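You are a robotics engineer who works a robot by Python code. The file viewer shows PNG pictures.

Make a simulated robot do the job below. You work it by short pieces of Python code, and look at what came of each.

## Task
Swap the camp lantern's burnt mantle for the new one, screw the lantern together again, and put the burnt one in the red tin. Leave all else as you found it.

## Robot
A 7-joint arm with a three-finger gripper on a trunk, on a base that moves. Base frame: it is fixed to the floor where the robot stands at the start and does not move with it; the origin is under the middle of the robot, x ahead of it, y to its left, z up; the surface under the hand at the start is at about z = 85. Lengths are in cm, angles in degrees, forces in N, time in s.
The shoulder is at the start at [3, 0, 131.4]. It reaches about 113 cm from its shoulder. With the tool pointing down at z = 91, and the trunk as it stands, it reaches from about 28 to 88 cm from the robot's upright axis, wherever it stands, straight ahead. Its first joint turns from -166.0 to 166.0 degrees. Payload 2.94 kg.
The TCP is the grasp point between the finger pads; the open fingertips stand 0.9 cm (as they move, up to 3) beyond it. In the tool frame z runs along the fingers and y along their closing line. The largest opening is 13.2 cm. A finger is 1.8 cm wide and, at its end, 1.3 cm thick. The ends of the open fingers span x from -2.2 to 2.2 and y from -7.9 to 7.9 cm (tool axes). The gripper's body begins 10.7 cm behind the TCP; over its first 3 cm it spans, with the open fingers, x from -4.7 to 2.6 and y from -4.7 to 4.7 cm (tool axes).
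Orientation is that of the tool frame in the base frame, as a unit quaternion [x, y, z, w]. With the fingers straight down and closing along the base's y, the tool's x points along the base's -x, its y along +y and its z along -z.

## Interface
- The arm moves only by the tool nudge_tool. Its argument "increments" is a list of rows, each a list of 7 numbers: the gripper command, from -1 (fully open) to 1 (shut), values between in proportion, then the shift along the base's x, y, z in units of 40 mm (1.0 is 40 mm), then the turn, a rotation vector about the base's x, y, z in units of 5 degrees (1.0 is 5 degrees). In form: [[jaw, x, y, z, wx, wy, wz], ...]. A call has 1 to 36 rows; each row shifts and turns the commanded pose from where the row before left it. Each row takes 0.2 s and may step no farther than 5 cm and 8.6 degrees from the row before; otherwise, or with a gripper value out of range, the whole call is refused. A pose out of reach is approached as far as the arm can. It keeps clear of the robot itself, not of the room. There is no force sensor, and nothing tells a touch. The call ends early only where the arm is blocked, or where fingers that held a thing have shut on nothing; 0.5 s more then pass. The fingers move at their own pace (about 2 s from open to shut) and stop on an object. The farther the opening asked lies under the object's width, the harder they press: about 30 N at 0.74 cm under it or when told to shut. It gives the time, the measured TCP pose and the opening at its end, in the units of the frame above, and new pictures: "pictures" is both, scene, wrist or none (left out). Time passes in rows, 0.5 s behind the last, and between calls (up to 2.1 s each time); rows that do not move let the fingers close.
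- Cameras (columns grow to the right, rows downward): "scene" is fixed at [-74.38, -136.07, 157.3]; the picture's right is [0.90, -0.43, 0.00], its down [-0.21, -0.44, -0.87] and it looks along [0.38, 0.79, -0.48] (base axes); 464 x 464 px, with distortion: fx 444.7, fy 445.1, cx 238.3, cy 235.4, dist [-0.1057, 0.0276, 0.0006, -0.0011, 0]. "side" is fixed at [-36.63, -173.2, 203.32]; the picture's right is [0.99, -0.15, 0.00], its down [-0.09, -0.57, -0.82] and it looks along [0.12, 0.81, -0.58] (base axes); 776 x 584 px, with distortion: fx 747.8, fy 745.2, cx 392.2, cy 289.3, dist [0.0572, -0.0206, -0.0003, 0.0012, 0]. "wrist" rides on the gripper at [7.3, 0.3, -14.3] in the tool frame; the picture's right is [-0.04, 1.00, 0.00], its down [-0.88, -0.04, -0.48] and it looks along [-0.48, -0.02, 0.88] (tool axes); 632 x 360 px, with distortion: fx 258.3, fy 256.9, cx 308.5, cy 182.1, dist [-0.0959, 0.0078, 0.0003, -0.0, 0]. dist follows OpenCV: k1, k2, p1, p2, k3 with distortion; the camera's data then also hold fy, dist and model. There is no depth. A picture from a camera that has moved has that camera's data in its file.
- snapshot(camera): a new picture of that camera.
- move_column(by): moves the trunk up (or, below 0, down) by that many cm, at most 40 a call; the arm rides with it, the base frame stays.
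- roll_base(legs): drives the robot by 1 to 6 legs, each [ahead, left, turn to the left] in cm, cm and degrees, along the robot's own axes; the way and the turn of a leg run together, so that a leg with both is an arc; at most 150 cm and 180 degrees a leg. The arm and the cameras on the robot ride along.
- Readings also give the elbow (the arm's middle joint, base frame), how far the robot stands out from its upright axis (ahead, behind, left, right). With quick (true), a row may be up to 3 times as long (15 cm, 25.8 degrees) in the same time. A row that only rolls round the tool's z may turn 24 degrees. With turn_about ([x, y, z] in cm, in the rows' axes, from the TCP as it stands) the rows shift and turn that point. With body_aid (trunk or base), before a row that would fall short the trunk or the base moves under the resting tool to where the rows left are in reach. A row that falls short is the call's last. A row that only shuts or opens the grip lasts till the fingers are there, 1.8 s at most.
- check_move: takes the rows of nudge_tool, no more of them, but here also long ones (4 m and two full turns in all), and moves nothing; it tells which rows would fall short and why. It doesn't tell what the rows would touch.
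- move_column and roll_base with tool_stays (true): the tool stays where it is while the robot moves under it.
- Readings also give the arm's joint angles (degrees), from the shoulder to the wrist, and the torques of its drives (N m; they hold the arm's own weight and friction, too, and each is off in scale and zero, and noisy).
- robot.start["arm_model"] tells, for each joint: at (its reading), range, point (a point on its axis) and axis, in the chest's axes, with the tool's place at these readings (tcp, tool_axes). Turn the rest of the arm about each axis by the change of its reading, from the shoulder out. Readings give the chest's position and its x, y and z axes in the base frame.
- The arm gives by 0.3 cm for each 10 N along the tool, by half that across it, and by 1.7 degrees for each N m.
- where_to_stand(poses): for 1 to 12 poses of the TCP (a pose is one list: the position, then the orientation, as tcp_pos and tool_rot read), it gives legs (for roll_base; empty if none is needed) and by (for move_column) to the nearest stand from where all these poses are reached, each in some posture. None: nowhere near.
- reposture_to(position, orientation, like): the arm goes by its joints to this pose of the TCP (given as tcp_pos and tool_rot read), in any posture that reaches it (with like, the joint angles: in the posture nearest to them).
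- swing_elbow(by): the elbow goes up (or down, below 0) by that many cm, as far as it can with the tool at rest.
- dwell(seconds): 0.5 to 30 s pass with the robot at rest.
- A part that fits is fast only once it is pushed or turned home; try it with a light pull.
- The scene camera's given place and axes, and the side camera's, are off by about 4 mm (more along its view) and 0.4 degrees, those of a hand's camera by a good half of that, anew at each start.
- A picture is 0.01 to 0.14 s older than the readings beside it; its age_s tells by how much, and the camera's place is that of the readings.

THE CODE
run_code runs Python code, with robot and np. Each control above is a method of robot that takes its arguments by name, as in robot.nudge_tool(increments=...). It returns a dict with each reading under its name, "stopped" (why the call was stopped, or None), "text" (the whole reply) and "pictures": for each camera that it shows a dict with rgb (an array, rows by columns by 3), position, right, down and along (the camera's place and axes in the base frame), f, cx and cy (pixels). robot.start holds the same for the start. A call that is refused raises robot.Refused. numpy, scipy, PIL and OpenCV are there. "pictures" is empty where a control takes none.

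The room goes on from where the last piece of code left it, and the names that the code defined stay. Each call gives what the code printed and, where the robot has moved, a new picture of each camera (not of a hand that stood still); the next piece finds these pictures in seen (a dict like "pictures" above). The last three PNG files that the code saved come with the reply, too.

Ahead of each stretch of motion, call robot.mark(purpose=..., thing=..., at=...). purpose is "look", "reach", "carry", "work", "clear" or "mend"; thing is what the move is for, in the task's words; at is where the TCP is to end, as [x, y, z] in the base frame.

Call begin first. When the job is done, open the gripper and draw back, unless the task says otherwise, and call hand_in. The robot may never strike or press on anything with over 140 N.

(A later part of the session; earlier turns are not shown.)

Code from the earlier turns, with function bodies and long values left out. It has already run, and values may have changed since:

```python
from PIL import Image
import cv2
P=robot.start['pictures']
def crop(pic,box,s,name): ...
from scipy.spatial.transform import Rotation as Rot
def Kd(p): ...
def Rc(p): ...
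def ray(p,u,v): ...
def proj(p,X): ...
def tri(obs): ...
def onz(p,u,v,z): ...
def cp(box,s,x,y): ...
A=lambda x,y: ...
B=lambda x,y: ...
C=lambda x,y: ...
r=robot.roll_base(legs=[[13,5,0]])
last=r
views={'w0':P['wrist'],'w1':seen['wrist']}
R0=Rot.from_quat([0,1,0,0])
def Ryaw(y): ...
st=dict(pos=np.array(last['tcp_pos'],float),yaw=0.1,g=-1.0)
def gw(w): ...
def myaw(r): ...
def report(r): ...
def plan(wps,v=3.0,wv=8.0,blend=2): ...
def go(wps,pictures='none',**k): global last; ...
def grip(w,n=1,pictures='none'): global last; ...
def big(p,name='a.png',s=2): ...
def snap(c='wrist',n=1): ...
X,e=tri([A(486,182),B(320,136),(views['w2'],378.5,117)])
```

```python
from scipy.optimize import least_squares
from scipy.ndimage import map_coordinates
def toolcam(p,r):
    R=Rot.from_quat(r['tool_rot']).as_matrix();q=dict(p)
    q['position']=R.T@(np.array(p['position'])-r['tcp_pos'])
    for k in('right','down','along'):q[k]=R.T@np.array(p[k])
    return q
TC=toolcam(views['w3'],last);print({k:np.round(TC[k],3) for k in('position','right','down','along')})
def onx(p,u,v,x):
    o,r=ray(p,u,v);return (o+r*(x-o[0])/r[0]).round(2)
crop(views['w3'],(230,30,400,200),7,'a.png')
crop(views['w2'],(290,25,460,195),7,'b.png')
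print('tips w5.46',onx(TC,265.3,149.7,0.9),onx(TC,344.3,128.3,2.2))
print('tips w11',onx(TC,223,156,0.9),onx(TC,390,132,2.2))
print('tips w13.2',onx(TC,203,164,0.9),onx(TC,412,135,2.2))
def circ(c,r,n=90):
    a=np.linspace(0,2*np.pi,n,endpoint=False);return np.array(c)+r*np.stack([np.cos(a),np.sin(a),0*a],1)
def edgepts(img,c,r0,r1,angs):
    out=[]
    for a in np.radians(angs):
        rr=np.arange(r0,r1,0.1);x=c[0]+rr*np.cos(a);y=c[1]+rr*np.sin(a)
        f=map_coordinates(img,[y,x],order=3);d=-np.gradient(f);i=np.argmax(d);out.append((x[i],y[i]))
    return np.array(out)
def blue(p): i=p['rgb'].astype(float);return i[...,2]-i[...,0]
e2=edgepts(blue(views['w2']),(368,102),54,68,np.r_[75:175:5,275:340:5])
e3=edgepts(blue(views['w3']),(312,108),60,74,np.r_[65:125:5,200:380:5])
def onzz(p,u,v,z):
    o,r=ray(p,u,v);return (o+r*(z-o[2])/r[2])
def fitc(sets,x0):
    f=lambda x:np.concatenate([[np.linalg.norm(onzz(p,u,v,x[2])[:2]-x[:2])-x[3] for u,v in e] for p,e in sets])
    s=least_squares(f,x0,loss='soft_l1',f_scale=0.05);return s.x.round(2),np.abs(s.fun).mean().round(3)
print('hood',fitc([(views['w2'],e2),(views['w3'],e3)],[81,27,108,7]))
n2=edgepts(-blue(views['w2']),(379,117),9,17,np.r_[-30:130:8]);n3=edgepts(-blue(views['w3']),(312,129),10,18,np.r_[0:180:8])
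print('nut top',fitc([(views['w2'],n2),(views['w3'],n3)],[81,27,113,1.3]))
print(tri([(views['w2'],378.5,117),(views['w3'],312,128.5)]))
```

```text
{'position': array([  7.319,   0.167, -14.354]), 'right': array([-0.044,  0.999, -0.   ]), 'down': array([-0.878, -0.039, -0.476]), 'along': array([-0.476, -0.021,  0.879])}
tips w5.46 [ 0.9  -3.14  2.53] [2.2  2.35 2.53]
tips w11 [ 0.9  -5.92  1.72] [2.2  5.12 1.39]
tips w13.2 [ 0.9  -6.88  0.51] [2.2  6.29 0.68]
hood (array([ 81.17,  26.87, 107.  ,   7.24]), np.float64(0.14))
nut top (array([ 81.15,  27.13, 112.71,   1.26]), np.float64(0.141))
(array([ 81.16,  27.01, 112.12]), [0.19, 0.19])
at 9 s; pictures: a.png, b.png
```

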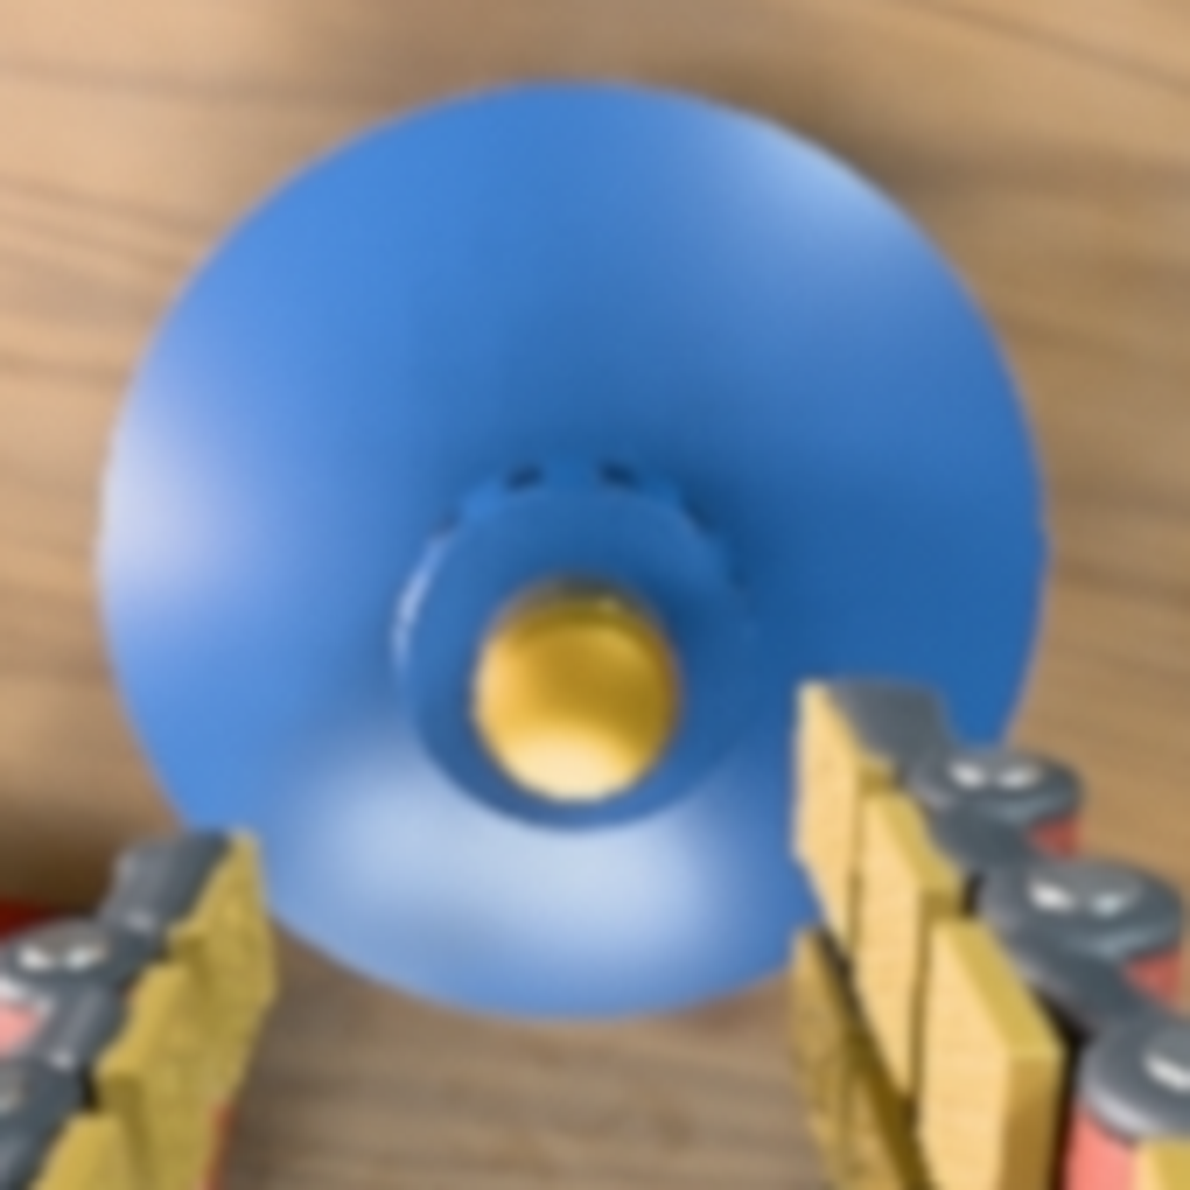

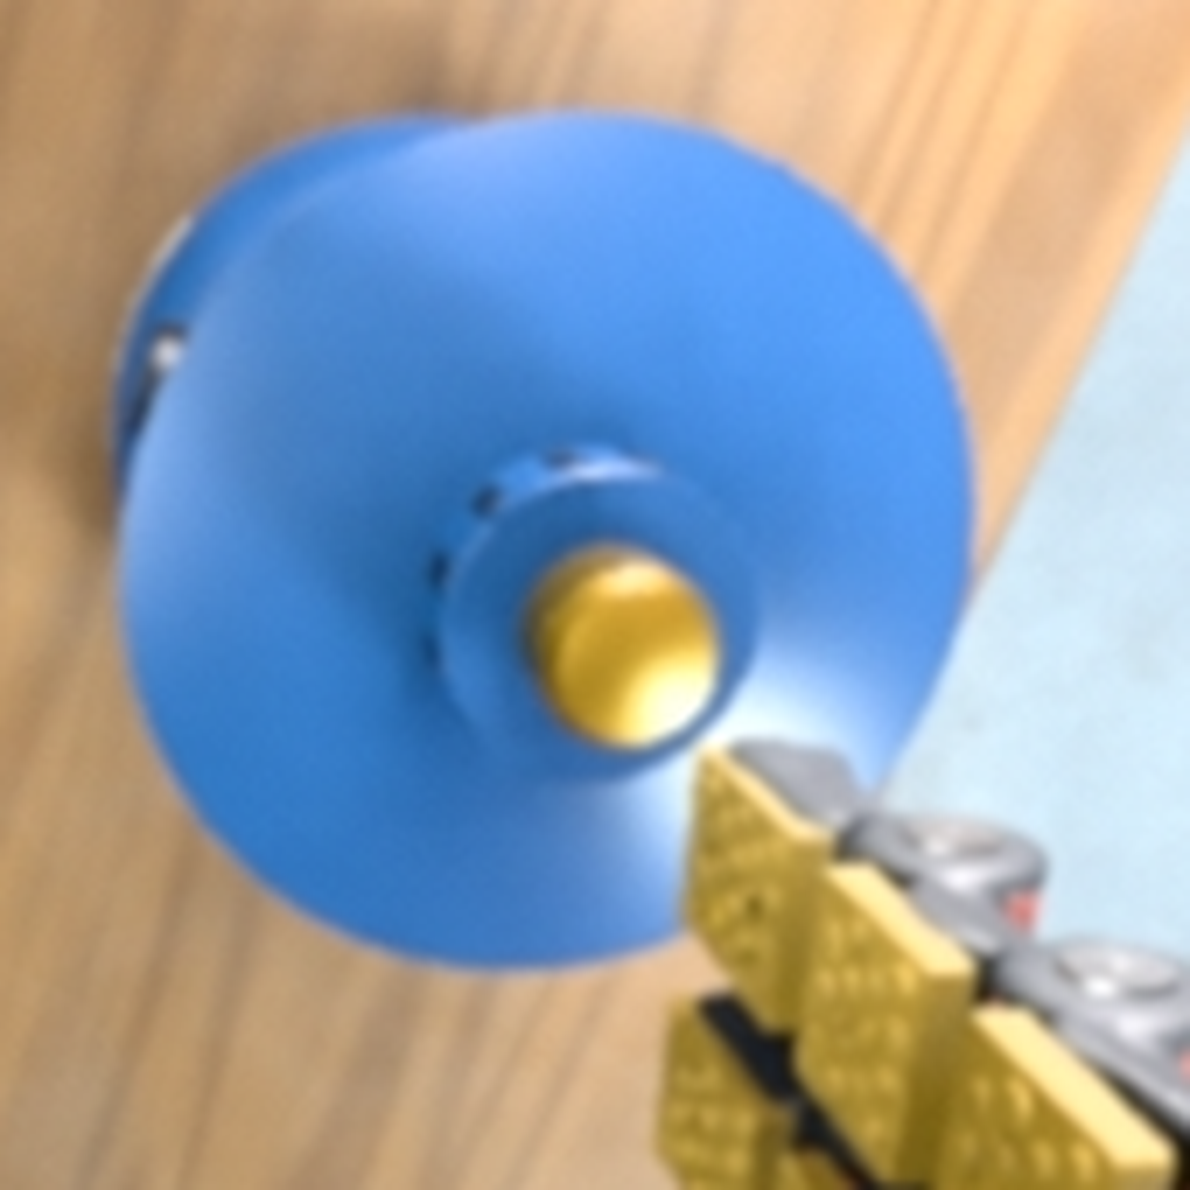

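```python
r=robot.snapshot(camera='wrist');print(r['text'],r.keys());print({k:v for k,v in r['pictures']['wrist'].items() if k!='rgb'});print({k:v for k,v in views['w3'].items() if k!='rgb'})
t=toolcam(P['wrist'],robot.start);print(t['position'],t['right'],t['down'],t['along'])
from PIL import ImageDraw
def grid(p,box,s,name,step=10,pts=None,lines=None):
    im=Image.fromarray(np.asarray(p['rgb']).astype(np.uint8)).crop(box);im=im.resize((im.width*s,im.height*s),Image.BICUBIC);d=ImageDraw.Draw(im)
    f=lambda u,v:((u-box[0]+.5)*s-.5,(v-box[1]+.5)*s-.5)
    if pts is not None:
        for u,v in pts:
            x,y=f(u,v);d.ellipse([x-1.2,y-1.2,x+1.2,y+1.2],fill=(255,0,255))
    if name: im.save(name)
    return im
def mont(ims,name,cols=None):
    cols=cols or len(ims);w=max(i.width for i in ims);h=max(i.height for i in ims)
    M=Image.new('RGB',(w*cols,h*((len(ims)+cols-1)//cols)))
    for k,i in enumerate(ims):M.paste(i,(w*(k%cols),h*(k//cols)))
    M.save(name)
mont([grid(views['w0'],(230,100,350,220),5,None),grid(views['w1'],(200,40,325,160),5,None),grid(views['w2'],(150,100,270,220),5,None),grid(views['w3'],(330,150,450,270),5,None)],'a.png',2)
mont([grid(views['w0'],(400,50,520,170),5,None),grid(views['w1'],(380,0,500,120),5,None),grid(views['w2'],(170,0,290,120),5,None),grid(views['w3'],(180,130,300,250),5,None)],'b.png',2)
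```

```text
taken dict_keys(['stopped', 'text', 'taken', 'pictures'])
{'position': array([ 86.85,  30.79, 134.56]), 'right': array([ 4.925e-01, -8.703e-01, -3.000e-04]), 'down': array([-0.7644, -0.4327,  0.478 ]), 'along': array([-0.4162, -0.2352, -0.8783]), 'f': 258.3, 'cx': 308.5, 'cy': 182.1, 'fy': 256.9, 'dist': array([-0.0959,  0.0078,  0.0003, -0.    ,  0.    ]), 'model': 'radial', 'age_s': 0.097}
{'position': array([ 86.85,  30.79, 134.56]), 'right': array([ 4.925e-01, -8.703e-01, -3.000e-04]), 'down': array([-0.7644, -0.4327,  0.478 ]), 'along': array([-0.4162, -0.2352, -0.8783]), 'f': 258.3, 'cx': 308.5, 'cy': 182.1, 'fy': 256.9, 'dist': array([-0.0959,  0.0078,  0.0003, -0.    ,  0.    ]), 'model': 'radial', 'age_s': 0.097}
[  7.3288263    0.4511737  -14.40630235] [-0.04189912  0.99919912 -0.0014822 ] [-0.87804752 -0.03745248 -0.4770831 ] [-0.47685869 -0.01864131  0.87888708]
at 9 s; pictures: a.png, b.png
```

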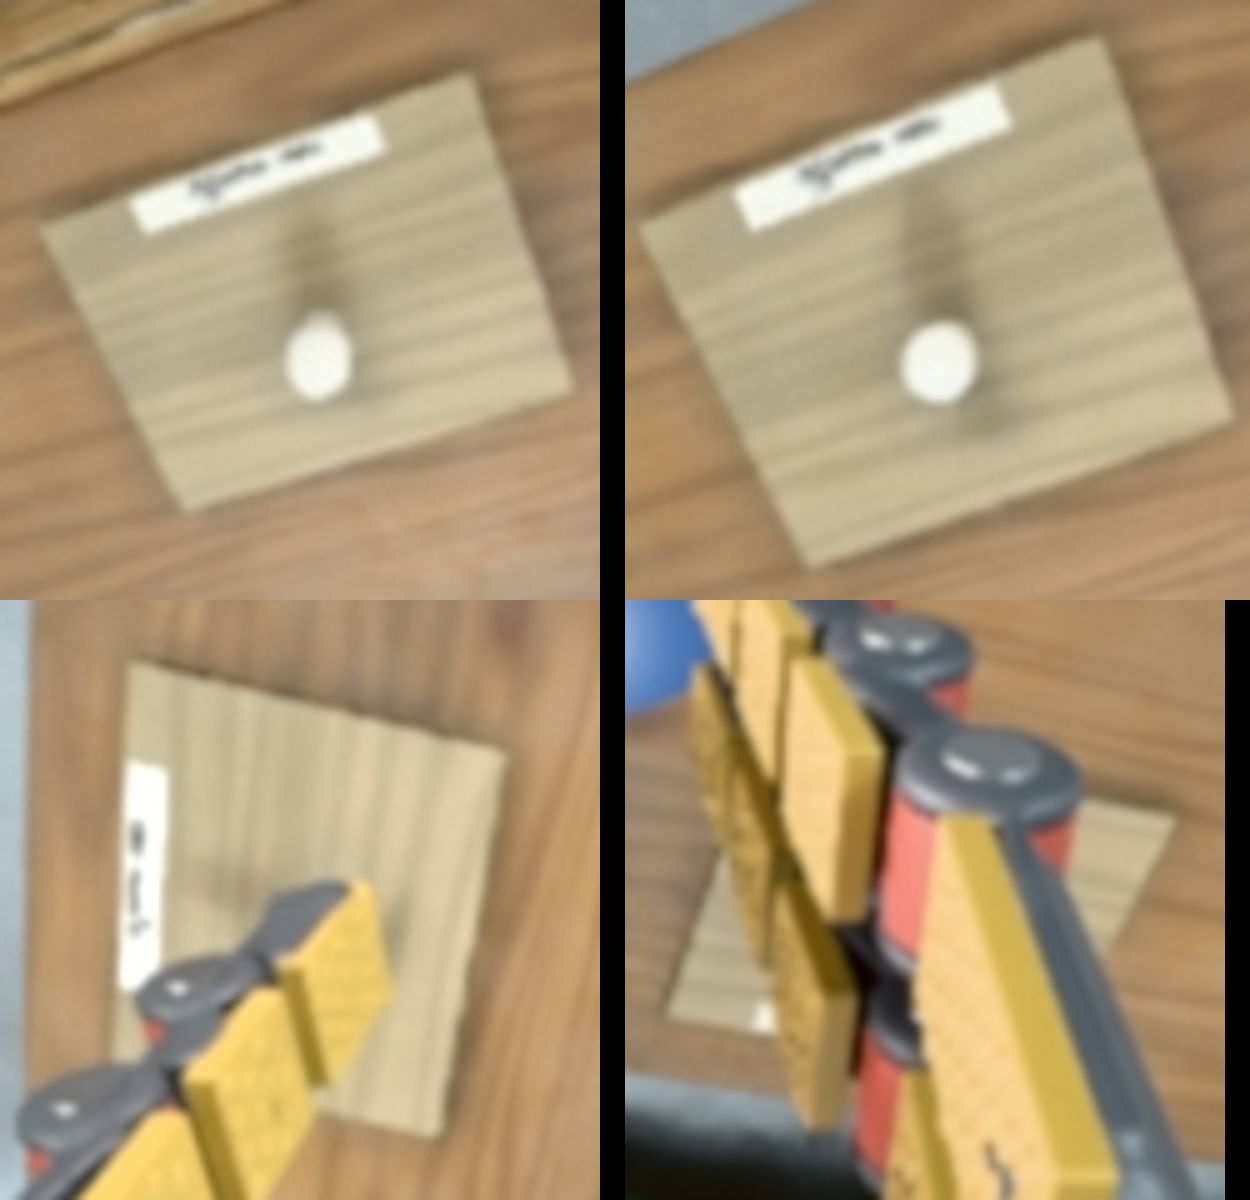

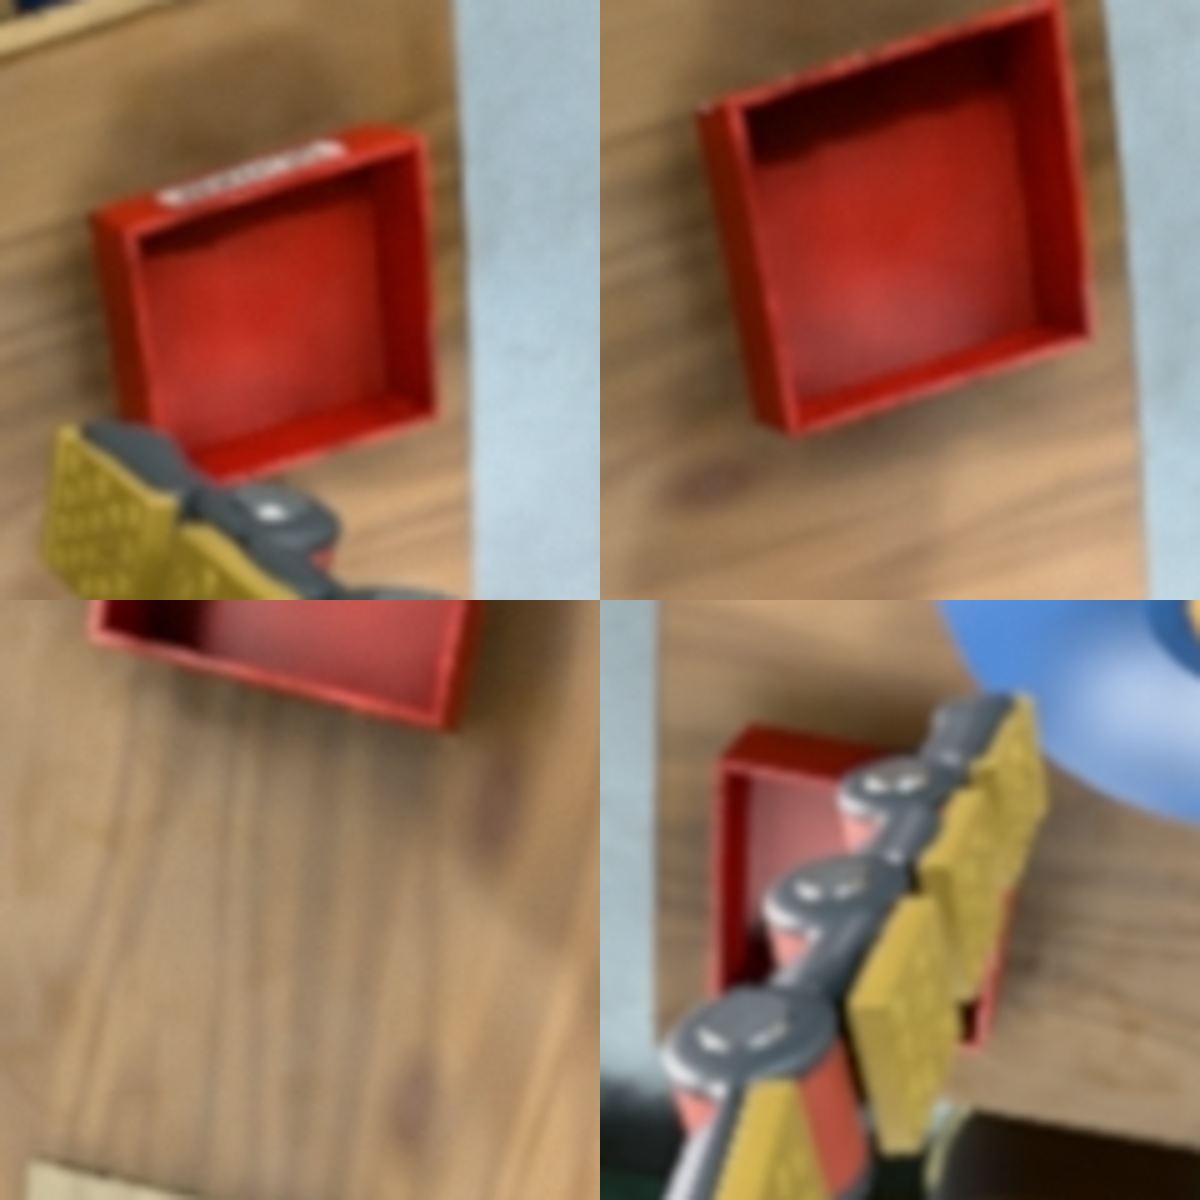

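```python
views['side']=P['side'];views['scene']=P['scene']
obs=[]
def add(v,box,s,off=(0,0),**k):
    for n,(x,y) in k.items(): obs.append((v,n,*cp(box,s,x-off[0],y-off[1])))
add('w0',(230,100),5,cFL=(471,72),cFR=(39,229),cBR=(188,514),cBL=(574,390),nm=(319,360))
add('w1',(200,40),5,(625,0),cFL=(1101,35),cFR=(639,228),cBR=(810,571),cBL=(1235,420),nm=(939,362))
add('w2',(150,100),5,(0,600),cFL=(131,662),cBL=(505,753),cBR=(440,1136))
add('w3',(330,150),5,(625,600),cFL=(667,1017),cBR=(1177,817))
add('w0',(400,50),5,tFR=(127,234),tFL=(425,135),tBL=(438,417),tFRb=(93,215))
add('w1',(380,0),5,(600,0),tFR=(727,101),tBR=(790,437),tBL=(1094,343))
add('w2',(170,0),5,(0,600),tFR=(88,639),tBR=(443,729))
add('w3',(180,130),5,(600,600),tBL=(718,759),tFR=(985,1048))
add('side',(540,165),6,cFL=(427,465),cFR=(708,669),cBR=(973,588),cBL=(682,391),tFR=(230,230),tFL=(92,134),tBL=(272,88),tBR=(413,179),tFRb=(220,288),nm=(725,462))
add('scene',(340,85),8,cFL=(180,740),cFR=(503,836),cBR=(645,763),cBL=(332,668),nm=(429,690))
Rtc=np.array([[-0.043,0.999,-0.0007],[-0.878,-0.038,-0.4766],[-0.4765,-0.02,0.879]]);u_,s_,vt=np.linalg.svd(Rtc);Rtc=u_@vt
ptc=np.array([7.32,0.3,-14.35])
def adj(p,d):
    q=dict(p);R=Rc(p);q['position']=np.array(p['position'])+R.T@d[:3]
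    R2=Rot.from_rotvec(np.radians(d[3:6])).as_matrix()@R;q['right'],q['down'],q['along']=R2;return q
TC0=dict(views['w3'],position=ptc,right=Rtc[0],down=Rtc[1],along=Rtc[2])
def rays(p,uv):
    K,d=Kd(p);x=cv2.undistortPointsIter(np.array(uv,float).reshape(-1,1,2),K,d,None,None,(3,100,1e-10))[:,0]
    return np.c_[x,np.ones(len(x))]@Rc(p)
def planez(p,uv,z):
    r=rays(p,uv);o=np.array(p['position']);return o+r*((z-o[2])/r[:,2])[:,None]
es=np.array([cp((630,60),7,*a) for a in [(158,525),(172,499),(210,481),(260,475),(175,556),(220,585),(300,608),(390,615),(450,607),(492,587),(506,562),(490,530),(450,504)]])
circles=[('hood','w2',e2),('hood','w3',e3),('hood','side',es)]
fing=[((265.3,149.2),(344.3,127.6),5.46),((223,156),(390,132),11.0),((203,164),(412,135),13.2)]
def bundle(c0,verbose=True):
    names=sorted({o[1] for o in obs});vs=sorted({o[0] for o in obs}|{c[1] for c in circles});cn=sorted(c0)
    X0=[tri([(views[o[0]],o[2],o[3]) for o in obs if o[1]==n])[0] for n in names]
    def unpack(x):
        m=x[:6];cams={}
        for i,v in enumerate(vs):
            d=x[6+6*i:12+6*i];cams[v]=adj(views[v],d+(m if v[0]=='w' else 0))
        k=6+6*len(vs);pts=dict(zip(names,x[k:k+3*len(names)].reshape(-1,3)));k+=3*len(names)
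        return m,cams,pts,dict(zip(cn,x[k:].reshape(-1,4)))
    def f(x):
        m,cams,pts,cs=unpack(x);r=[m[:3]/0.25,m[3:]/0.25]
        for i,v in enumerate(vs):
            d=x[6+6*i:12+6*i];r+=[d[:3]/(0.06 if v[0]=='w' else .5),d[3:]/(0.1 if v[0]=='w' else .4)]
        for v,n,a,b in obs:r.append((proj(cams[v],pts[n])[0]-(a,b))/0.4)
        for n,v,e in circles:
            c=cs[n];Y=planez(cams[v],e,c[2]);sc=np.linalg.norm(c[:3]-cams[v]['position'])/cams[v]['f']
            r.append((np.linalg.norm(Y[:,:2]-c[:2],axis=1)-c[3])/sc/0.4*min(1,np.sqrt(8/len(e))))
        t=adj(TC0,m)
        for a,b,w in fing:
            o,ra=ray(t,*a);o,rb=ray(t,*b);Xa=o+ra*(0.9-o[0])/ra[0];Xb=o+rb*(2.2-o[0])/rb[0];r.append([(Xa[1]+Xb[1])/2/0.08])
        return np.concatenate(r)
    x0=np.r_[np.zeros(6+6*len(vs)),np.ravel(X0),np.ravel([c0[n] for n in cn])]
    s=least_squares(f,x0,loss='soft_l1',f_scale=1.5);m,cams,pts,cs=unpack(s.x)
    if verbose:
        print('cost',s.cost,len(s.fun),'mount',m.round(2))
        for i,v in enumerate(vs):print(v,s.x[6+6*i:12+6*i].round(2))
        for n in names:print(n,pts[n].round(2))
        for n in cn:print(n,cs[n].round(2))
    return m,cams,pts,cs
mnt,cams,pts,cs=bundle({'hood':[81,27,107,7.2]})
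print('nut top',fitc([(cams['w2'],n2),(cams['w3'],n3)],[81,27,113,1.3]))
def camtcp(p):
    R=Rc(p).T@Rtc;return (np.array(p['position'])-R@ptc).round(2)
for v in('w0','w1','w2','w3'):print(v,camtcp(views[v]))
TC=adj(TC0,mnt)
for a,b,w in fing:print(w,onx(TC,*a,0.9),onx(TC,*b,2.2))
```

```text
cost 22.984022948495614 221 mount [ 0.18 -0.3  -0.    0.02 -0.11 -0.25]
scene [ 0.17  0.04 -0.06 -0.02 -0.23 -0.28]
side [ 0.23 -0.59 -0.13  0.36  0.07 -0.2 ]
w0 [-0.01 -0.    0.01  0.01  0.03 -0.03]
w1 [ 0.01 -0.02 -0.   -0.07 -0.03 -0.01]
w2 [ 0.01  0.01 -0.01  0.1  -0.02 -0.01]
w3 [ 0.01  0.   -0.   -0.02 -0.    0.02]
cBL [70.34  9.05 85.49]
cBR [76.22 -9.85 85.5 ]
cFL [55.27  4.44 85.47]
cFR [ 61.15 -14.44  85.56]
nm [66.6  -2.44 88.77]
tBL [59.48 38.73 88.54]
tBR [63.03 27.27 88.55]
tFL [48.06 35.32 88.43]
tFR [51.57 23.74 88.61]
tFRb [51.62 23.87 84.95]
hood [ 81.43  27.07 106.86   7.24]
nut top (array([ 81.43,  27.08, 112.42,   1.24]), np.float64(0.02))
w0 [ 49.96   1.25 124.36]
w1 [ 63.2    6.37 124.44]
w2 [ 75.9   22.21 123.21]
w3 [ 80.46  27.17 120.22]
5.46 [ 0.9  -2.9   3.43] [2.2  2.86 3.61]
11.0 [ 0.9  -5.78  2.51] [2.2  5.73 2.23]
13.2 [ 0.9  -6.79  1.27] [2.2  6.95 1.47]
at 9 s; pictures: none, as the robot has not moved
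```

```python
L=np.array([81.43,27.07])
cams['s3']=dict(cams['side'],rgb=views['s3']['rgb'])
model=[(112.5,1.24),(111.0,1.24),(111.0,2.4),(108.7,2.4),(106.86,7.24),(97.2,5.6),(85,7.5)]
def ov(c,L,model,n=60): return np.concatenate([proj(c,circ([*L,z],r,n)) for z,r in model])
mont([grid(cams['s3'],(645,110,710,160),14,None,pts=ov(cams['s3'],L,model,30)),grid(cams['s3'],(645,110,710,160),14,None)],'a.png',1)
grid(cams['s3'],(630,110,715,220),10,'b.png',pts=ov(cams['s3'],L,model))
sc=dict(cams['scene'],rgb=snap('scene',4)['rgb'])
mont([grid(cams['w3'],(275,85,350,160),10,None,pts=ov(cams['w3'],L,model[:5],30)),grid(sc,(350,90,405,165),10,None,pts=ov(sc,L,model,20))],'c.png')
```

```text
at 9 s; pictures: a.png, b.png, c.png
```

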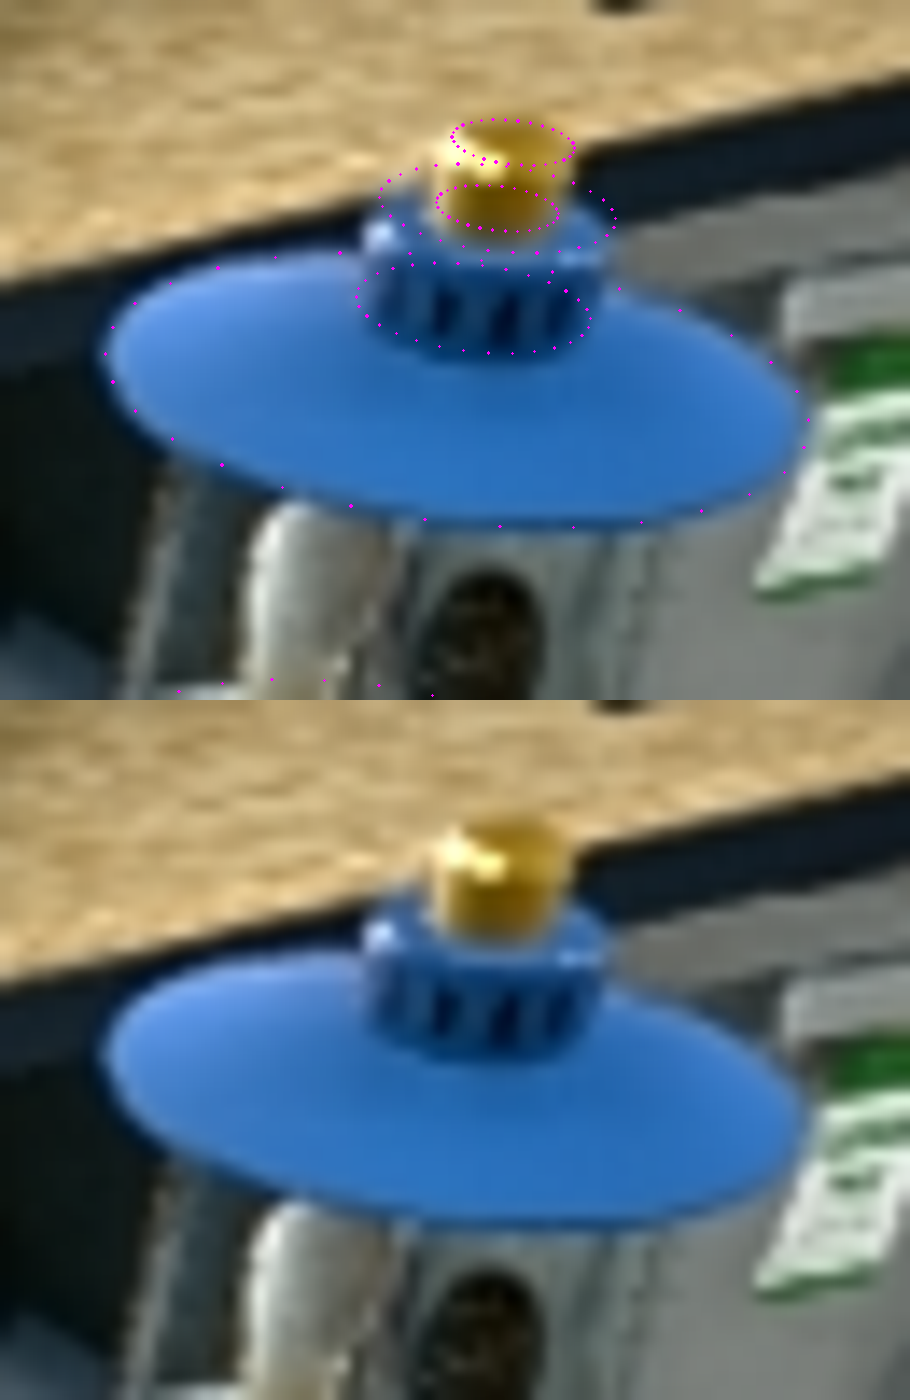

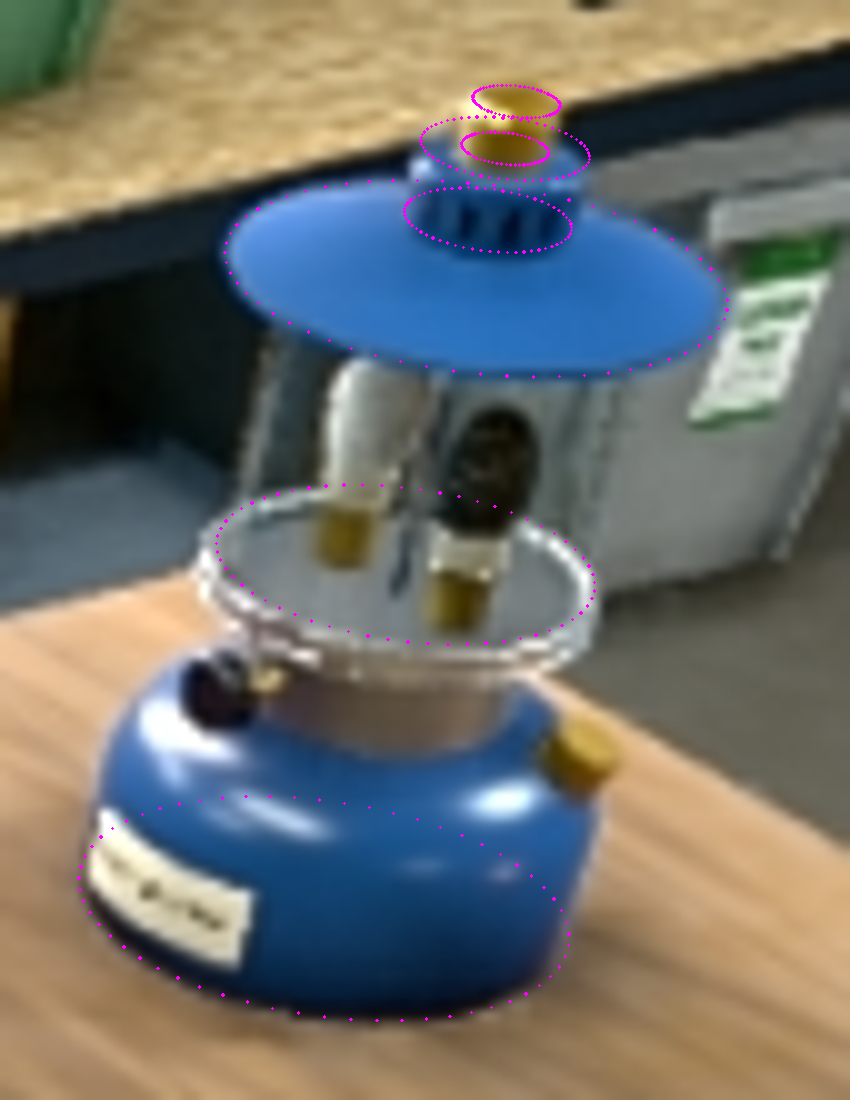

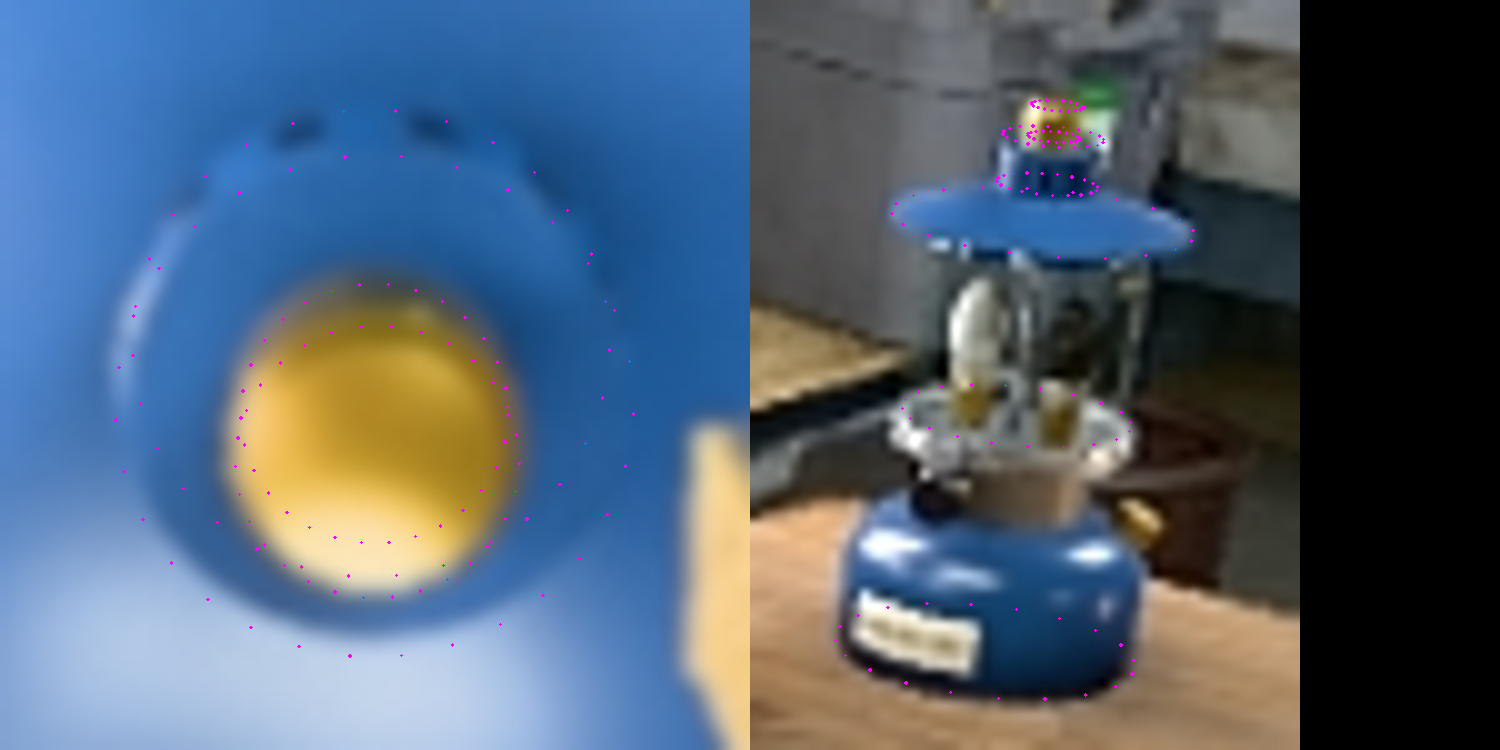

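```python
st['pos']+=np.array([-0.15,-0.25,0.2])
go([(81.35,27.05,116.5,-151,4.6),(81.35,27.05,113.85,-151,4.2,1.2)],v=2)
def look(k,n=2,side=True,wbox=(230,80,400,240),sbox=(630,80,730,220),ws=5,ss=6):
    views['w%s'%k]=snap('wrist',n);cams['w%s'%k]=adj(views['w%s'%k],mnt);print('cam tcp',camtcp(views['w%s'%k]))
    ims=[grid(views['w%s'%k],wbox,ws,None)]
    if side:
        views['s%s'%k]=snap('side',n);cams['s%s'%k]=dict(cams['side'],rgb=views['s%s'%k]['rgb']);ims.append(grid(views['s%s'%k],sbox,ss,None))
    mont(ims,'a.png')
look(4)
```

```text
stopped None | t 10.2 tcp [81.26, 27.14, 113.86] cmd [ 81.35  27.05 113.85] yaw -151.0 cmd -151.0 tilt [-0.03  0.11] w 4.32
   j [-18.5, 31.7, 19.0, 74.1, 0.0, 54.9, 169.6] tq [-1.79, -35.7, -21.73, -11.7, -0.04, 0.01, 0.08]
cam tcp [ 81.32  27.07 113.89]
at 10 s; pictures: scene, wrist, side, a.png
```

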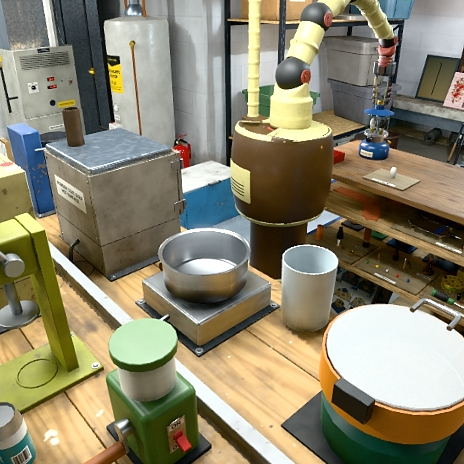

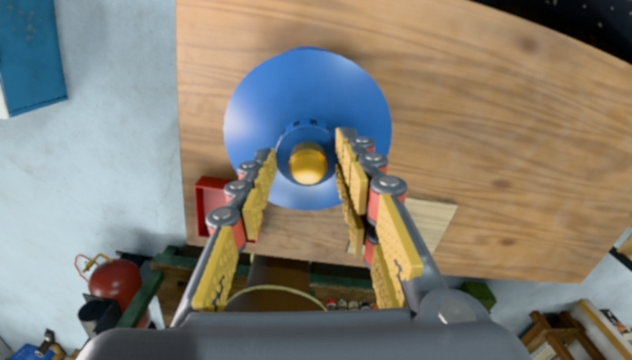

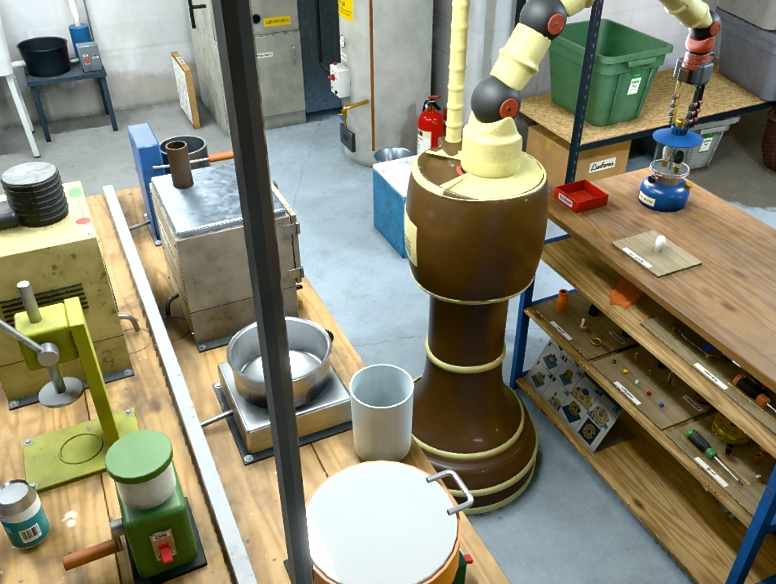

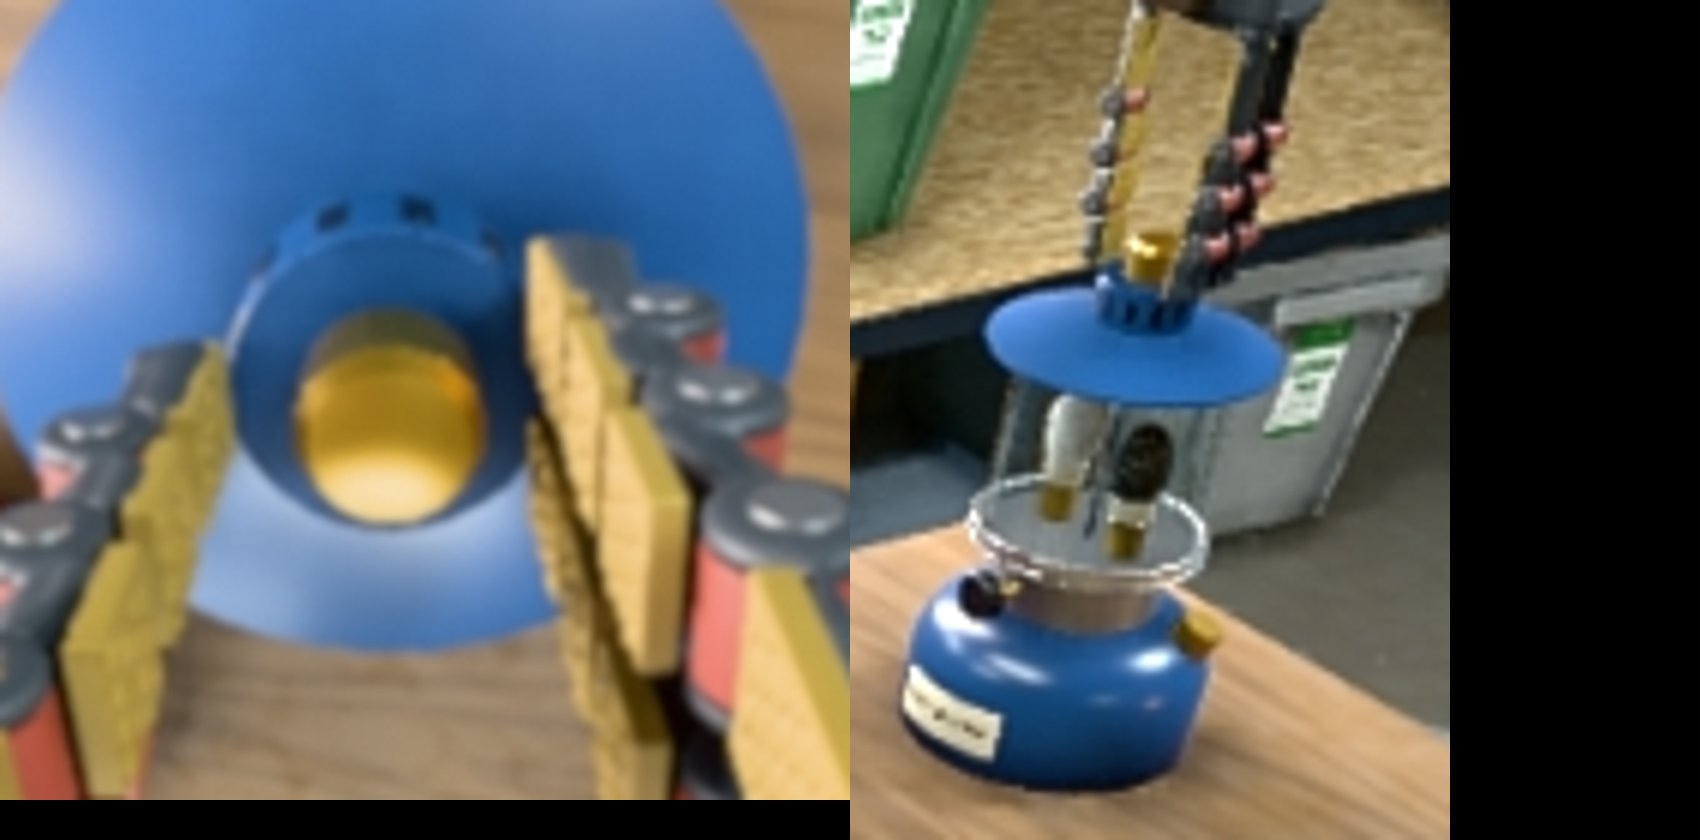

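```python
def edge_model(img,cam,c,r,angs,win=3.0,sign=1):
    """edge points near the projected circle; angs are picture angles"""
    pp=proj(cam,circ(c,r,720));cc=pp.mean(0);pa=np.degrees(np.arctan2(*(pp-cc).T[::-1]));out=[]
    for a in angs:
        i=np.argmin(np.abs((pa-a+180)%360-180));rr=np.linalg.norm(pp[i]-cc)
        out.append(edgepts(sign*img,cc,rr-win,rr+win,[pa[i]])[0])
    return np.array(out)
def fit2(cam,e,z,r=None):
    Y=planez(cam,e,z)[:,:2]
    s=least_squares(lambda x:np.linalg.norm(Y-x[:2],axis=1)-(x[2] if r is None else r),[*Y.mean(0),r or 3],loss='soft_l1',f_scale=0.03);return s.x.round(3),np.abs(s.fun).mean().round(3)
e4=edge_model(blue(views['w4']),cams['w4'],[*L,106.86],7.24,np.r_[75:115:5,165:360:5])
print(fit2(cams['w4'],e4,106.86))
n4=edge_model(-blue(views['w4']),cams['w4'],[*L,112.3],1.28,np.r_[0:181:10])
print(fit2(cams['w4'],n4,112.3),fit2(cams['w3'],n3,112.3),fit2(cams['w2'],n2,112.3))
print(onx(TC,*cp((230,80),5,222,342),0.9),onx(TC,*cp((230,80),5,526,236),2.2))
print(proj(TC,[[0,0,1.6],[0,0,3]]))
```

```text
(array([81.558, 27.029,  7.256]), np.float64(0.026))
(array([81.454, 26.986,  1.223]), np.float64(0.017)) (array([81.417, 27.1  ,  1.269]), np.float64(0.012)) (array([81.514, 27.045,  1.214]), np.float64(0.013))
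[ 0.9  -2.28  3.6 ] [2.2  2.21 3.91]
[[305.43794938 169.35261402]
 [305.55599055 161.04602332]]
at 10 s; pictures: none, as the robot has not moved
```

```python
robot.mark(purpose="work",thing="unscrew the lantern's top nut",at=[81.41,26.95,114.0])
go([(81.41,26.95,113.85,None,2.9)],blend=1)
grip(1.6,2)
look(5);im5=grid(views['w5'],(230,80,400,240),4,None)
go([(None,None,None,-127)],wv=6)
look(6)
mont([im5,grid(views['w6'],(230,80,400,240),4,None)],'b.png')
```

```text
stopped None | t 10.9 tcp [81.36, 27.04, 113.87] cmd [ 81.41  26.95 113.85] yaw -151.0 cmd -151.0 tilt [0.08 0.14] w 2.91
   j [-18.4, 31.8, 18.9, 73.9, -0.1, 55.0, 169.5] tq [-1.28, -35.87, -22.14, -11.68, 0.0, 0.07, 0.2]
stopped None | t 12.9 tcp [81.33, 27.01, 113.87] cmd [ 81.41  26.95 113.85] yaw -150.9 cmd -151.0 tilt [ 0.17 -0.19] w 2.45
   j [-18.2, 31.8, 19.0, 74.0, 0.4, 55.0, 169.1] tq [1.23, -35.8, -22.67, -12.44, -0.52, -0.3, 0.05]
cam tcp [ 81.36  26.93 114.04]
stopped None | t 14.3 tcp [81.28, 26.78, 113.97] cmd [ 81.41  26.95 113.85] yaw -127.0 cmd -127.0 tilt [ 0.36 -0.21] w 2.45
   j [-18.1, 32.0, 19.0, 73.7, 0.4, 55.3, 145.1] tq [1.09, -34.1, -21.17, -12.08, -0.65, -0.5, 0.15]
cam tcp [ 81.4   27.05 114.05]
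at 14 s; pictures: scene, wrist, side, a.png, b.png
```

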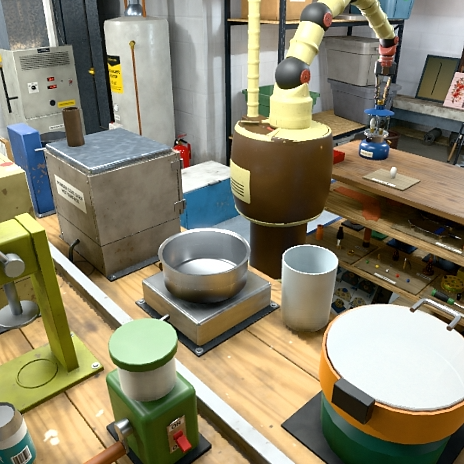

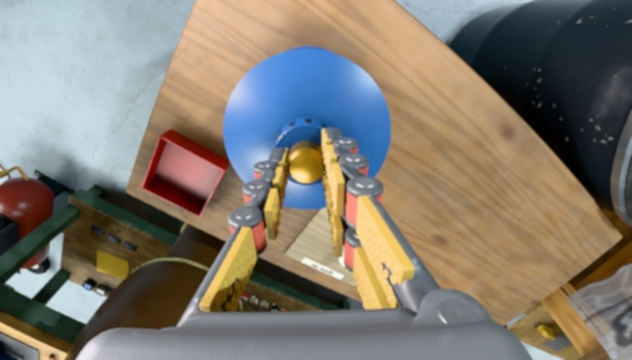

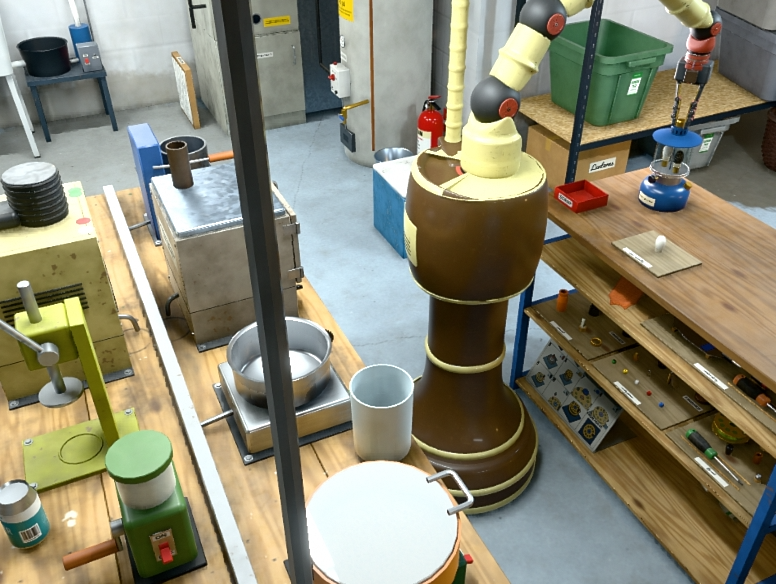

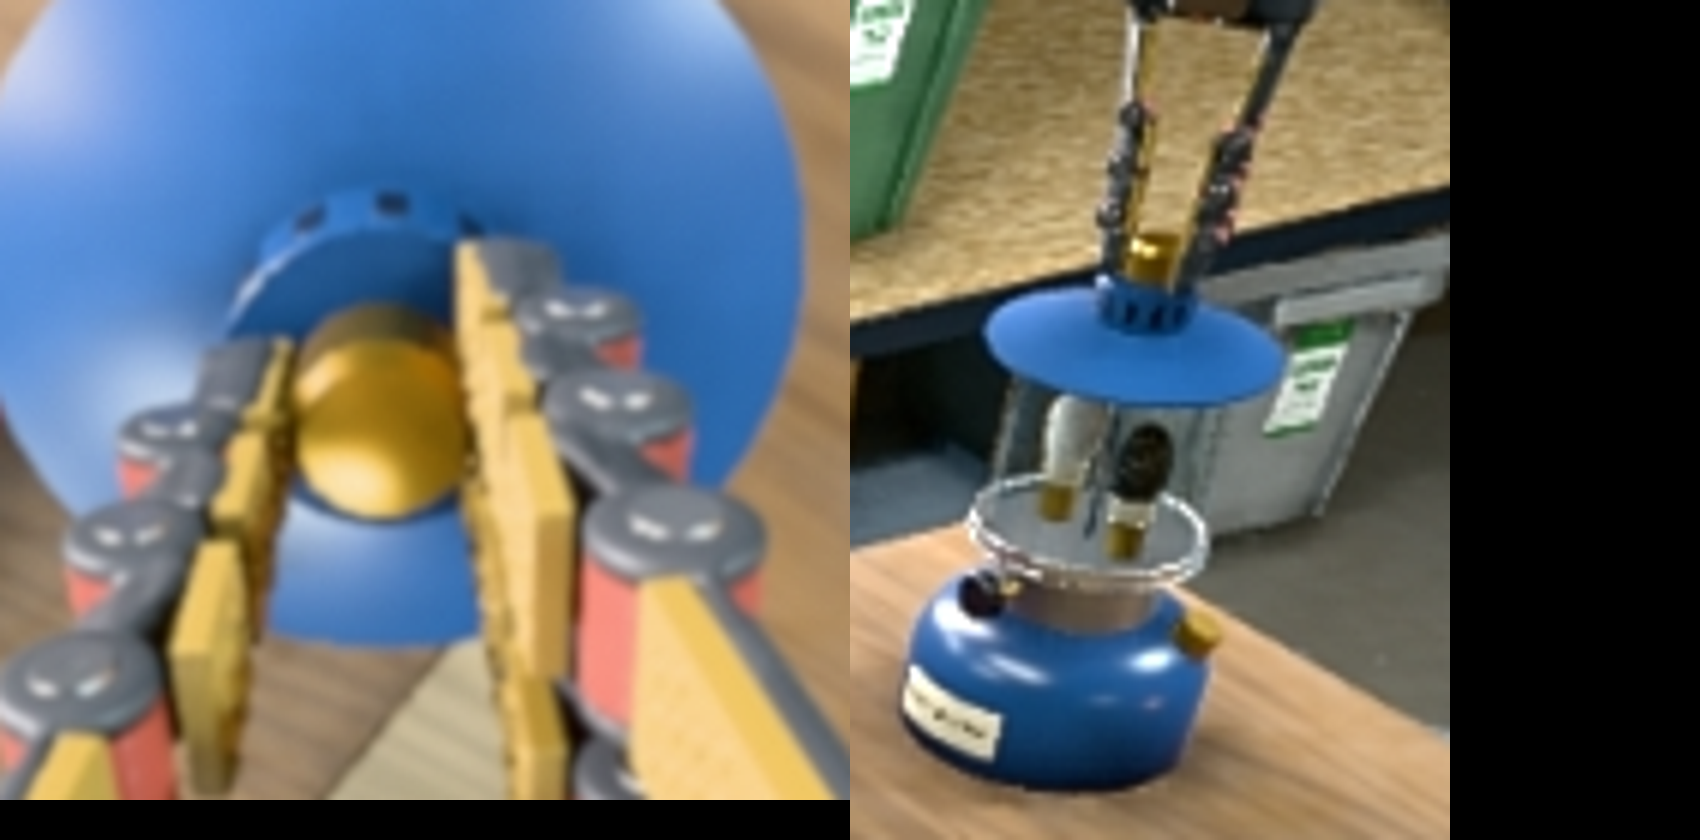

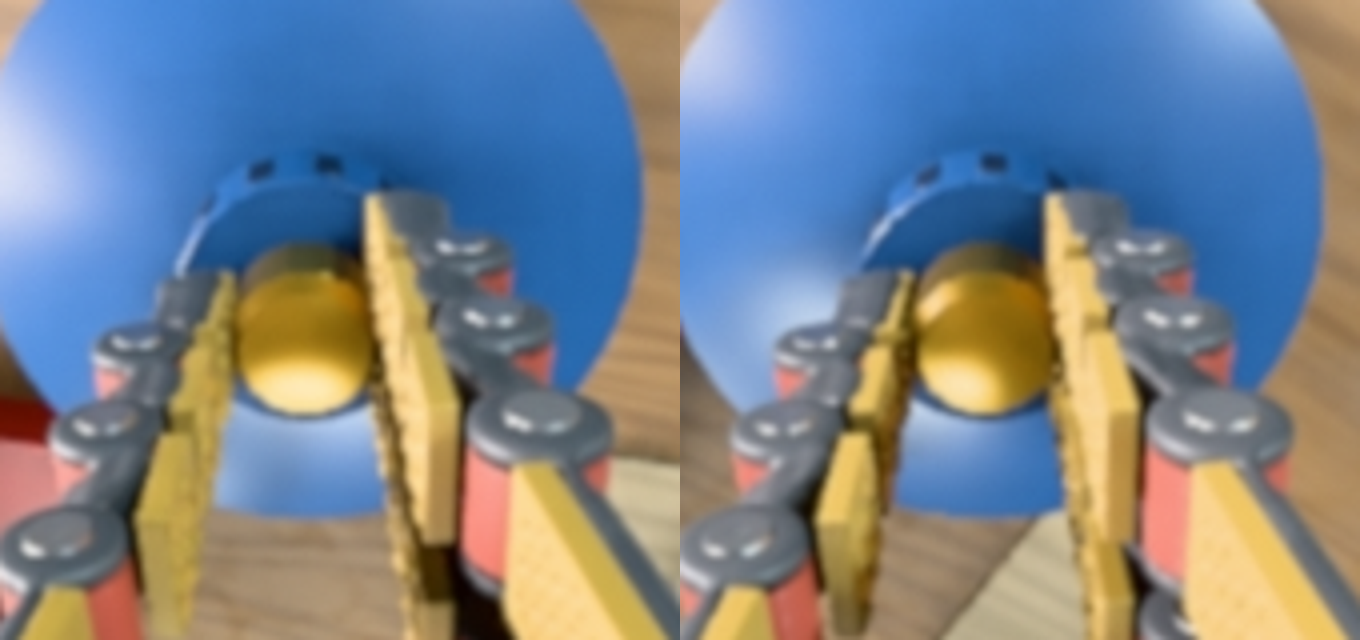

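```python
try:
    go([(None,None,114.1,30)],wv=14)
except robot.Refused as e:
    print('refused',e); go([(None,None,114.1,30)],wv=8.4)
look(7)
def hoodfit(k,z=106.86,c=None):
    e=edge_model(blue(views[k]),cams[k],[*(L if c is None else c),z],7.24,np.r_[82:100:4,170:356:5],4);print(k,'hood',fit2(cams[k],e,z));return e
def nutpix(k):
    e=edgepts(-blue(views[k]),(306,165),14,23,np.r_[40:141:10]);return e.mean(0).round(2)
for k in('w5','w6','w7'):hoodfit(k);print(nutpix(k))
```

```text
stopped None | t 17.2 tcp [81.47, 26.9, 114.01] cmd [ 81.41  26.95 114.1 ] yaw 30.1 cmd 30.0 tilt [-0.17  0.19] w 2.45
   j [-18.4, 31.1, 19.8, 73.6, -0.4, 55.0, -11.4] tq [0.27, -37.42, -22.46, -10.97, -0.26, 1.22, 0.1]
cam tcp [ 81.56  26.94 114.06]
w5 hood (array([81.527, 26.981,  7.291]), np.float64(0.032))
[305.97 180.55]
w6 hood (array([81.539, 27.192,  7.289]), np.float64(0.023))
[305.87 180.5 ]
w7 hood (array([81.353, 26.866,  7.257]), np.float64(0.025))
[305.82 180.65]
at 17 s; pictures: scene, wrist, side, a.png
```

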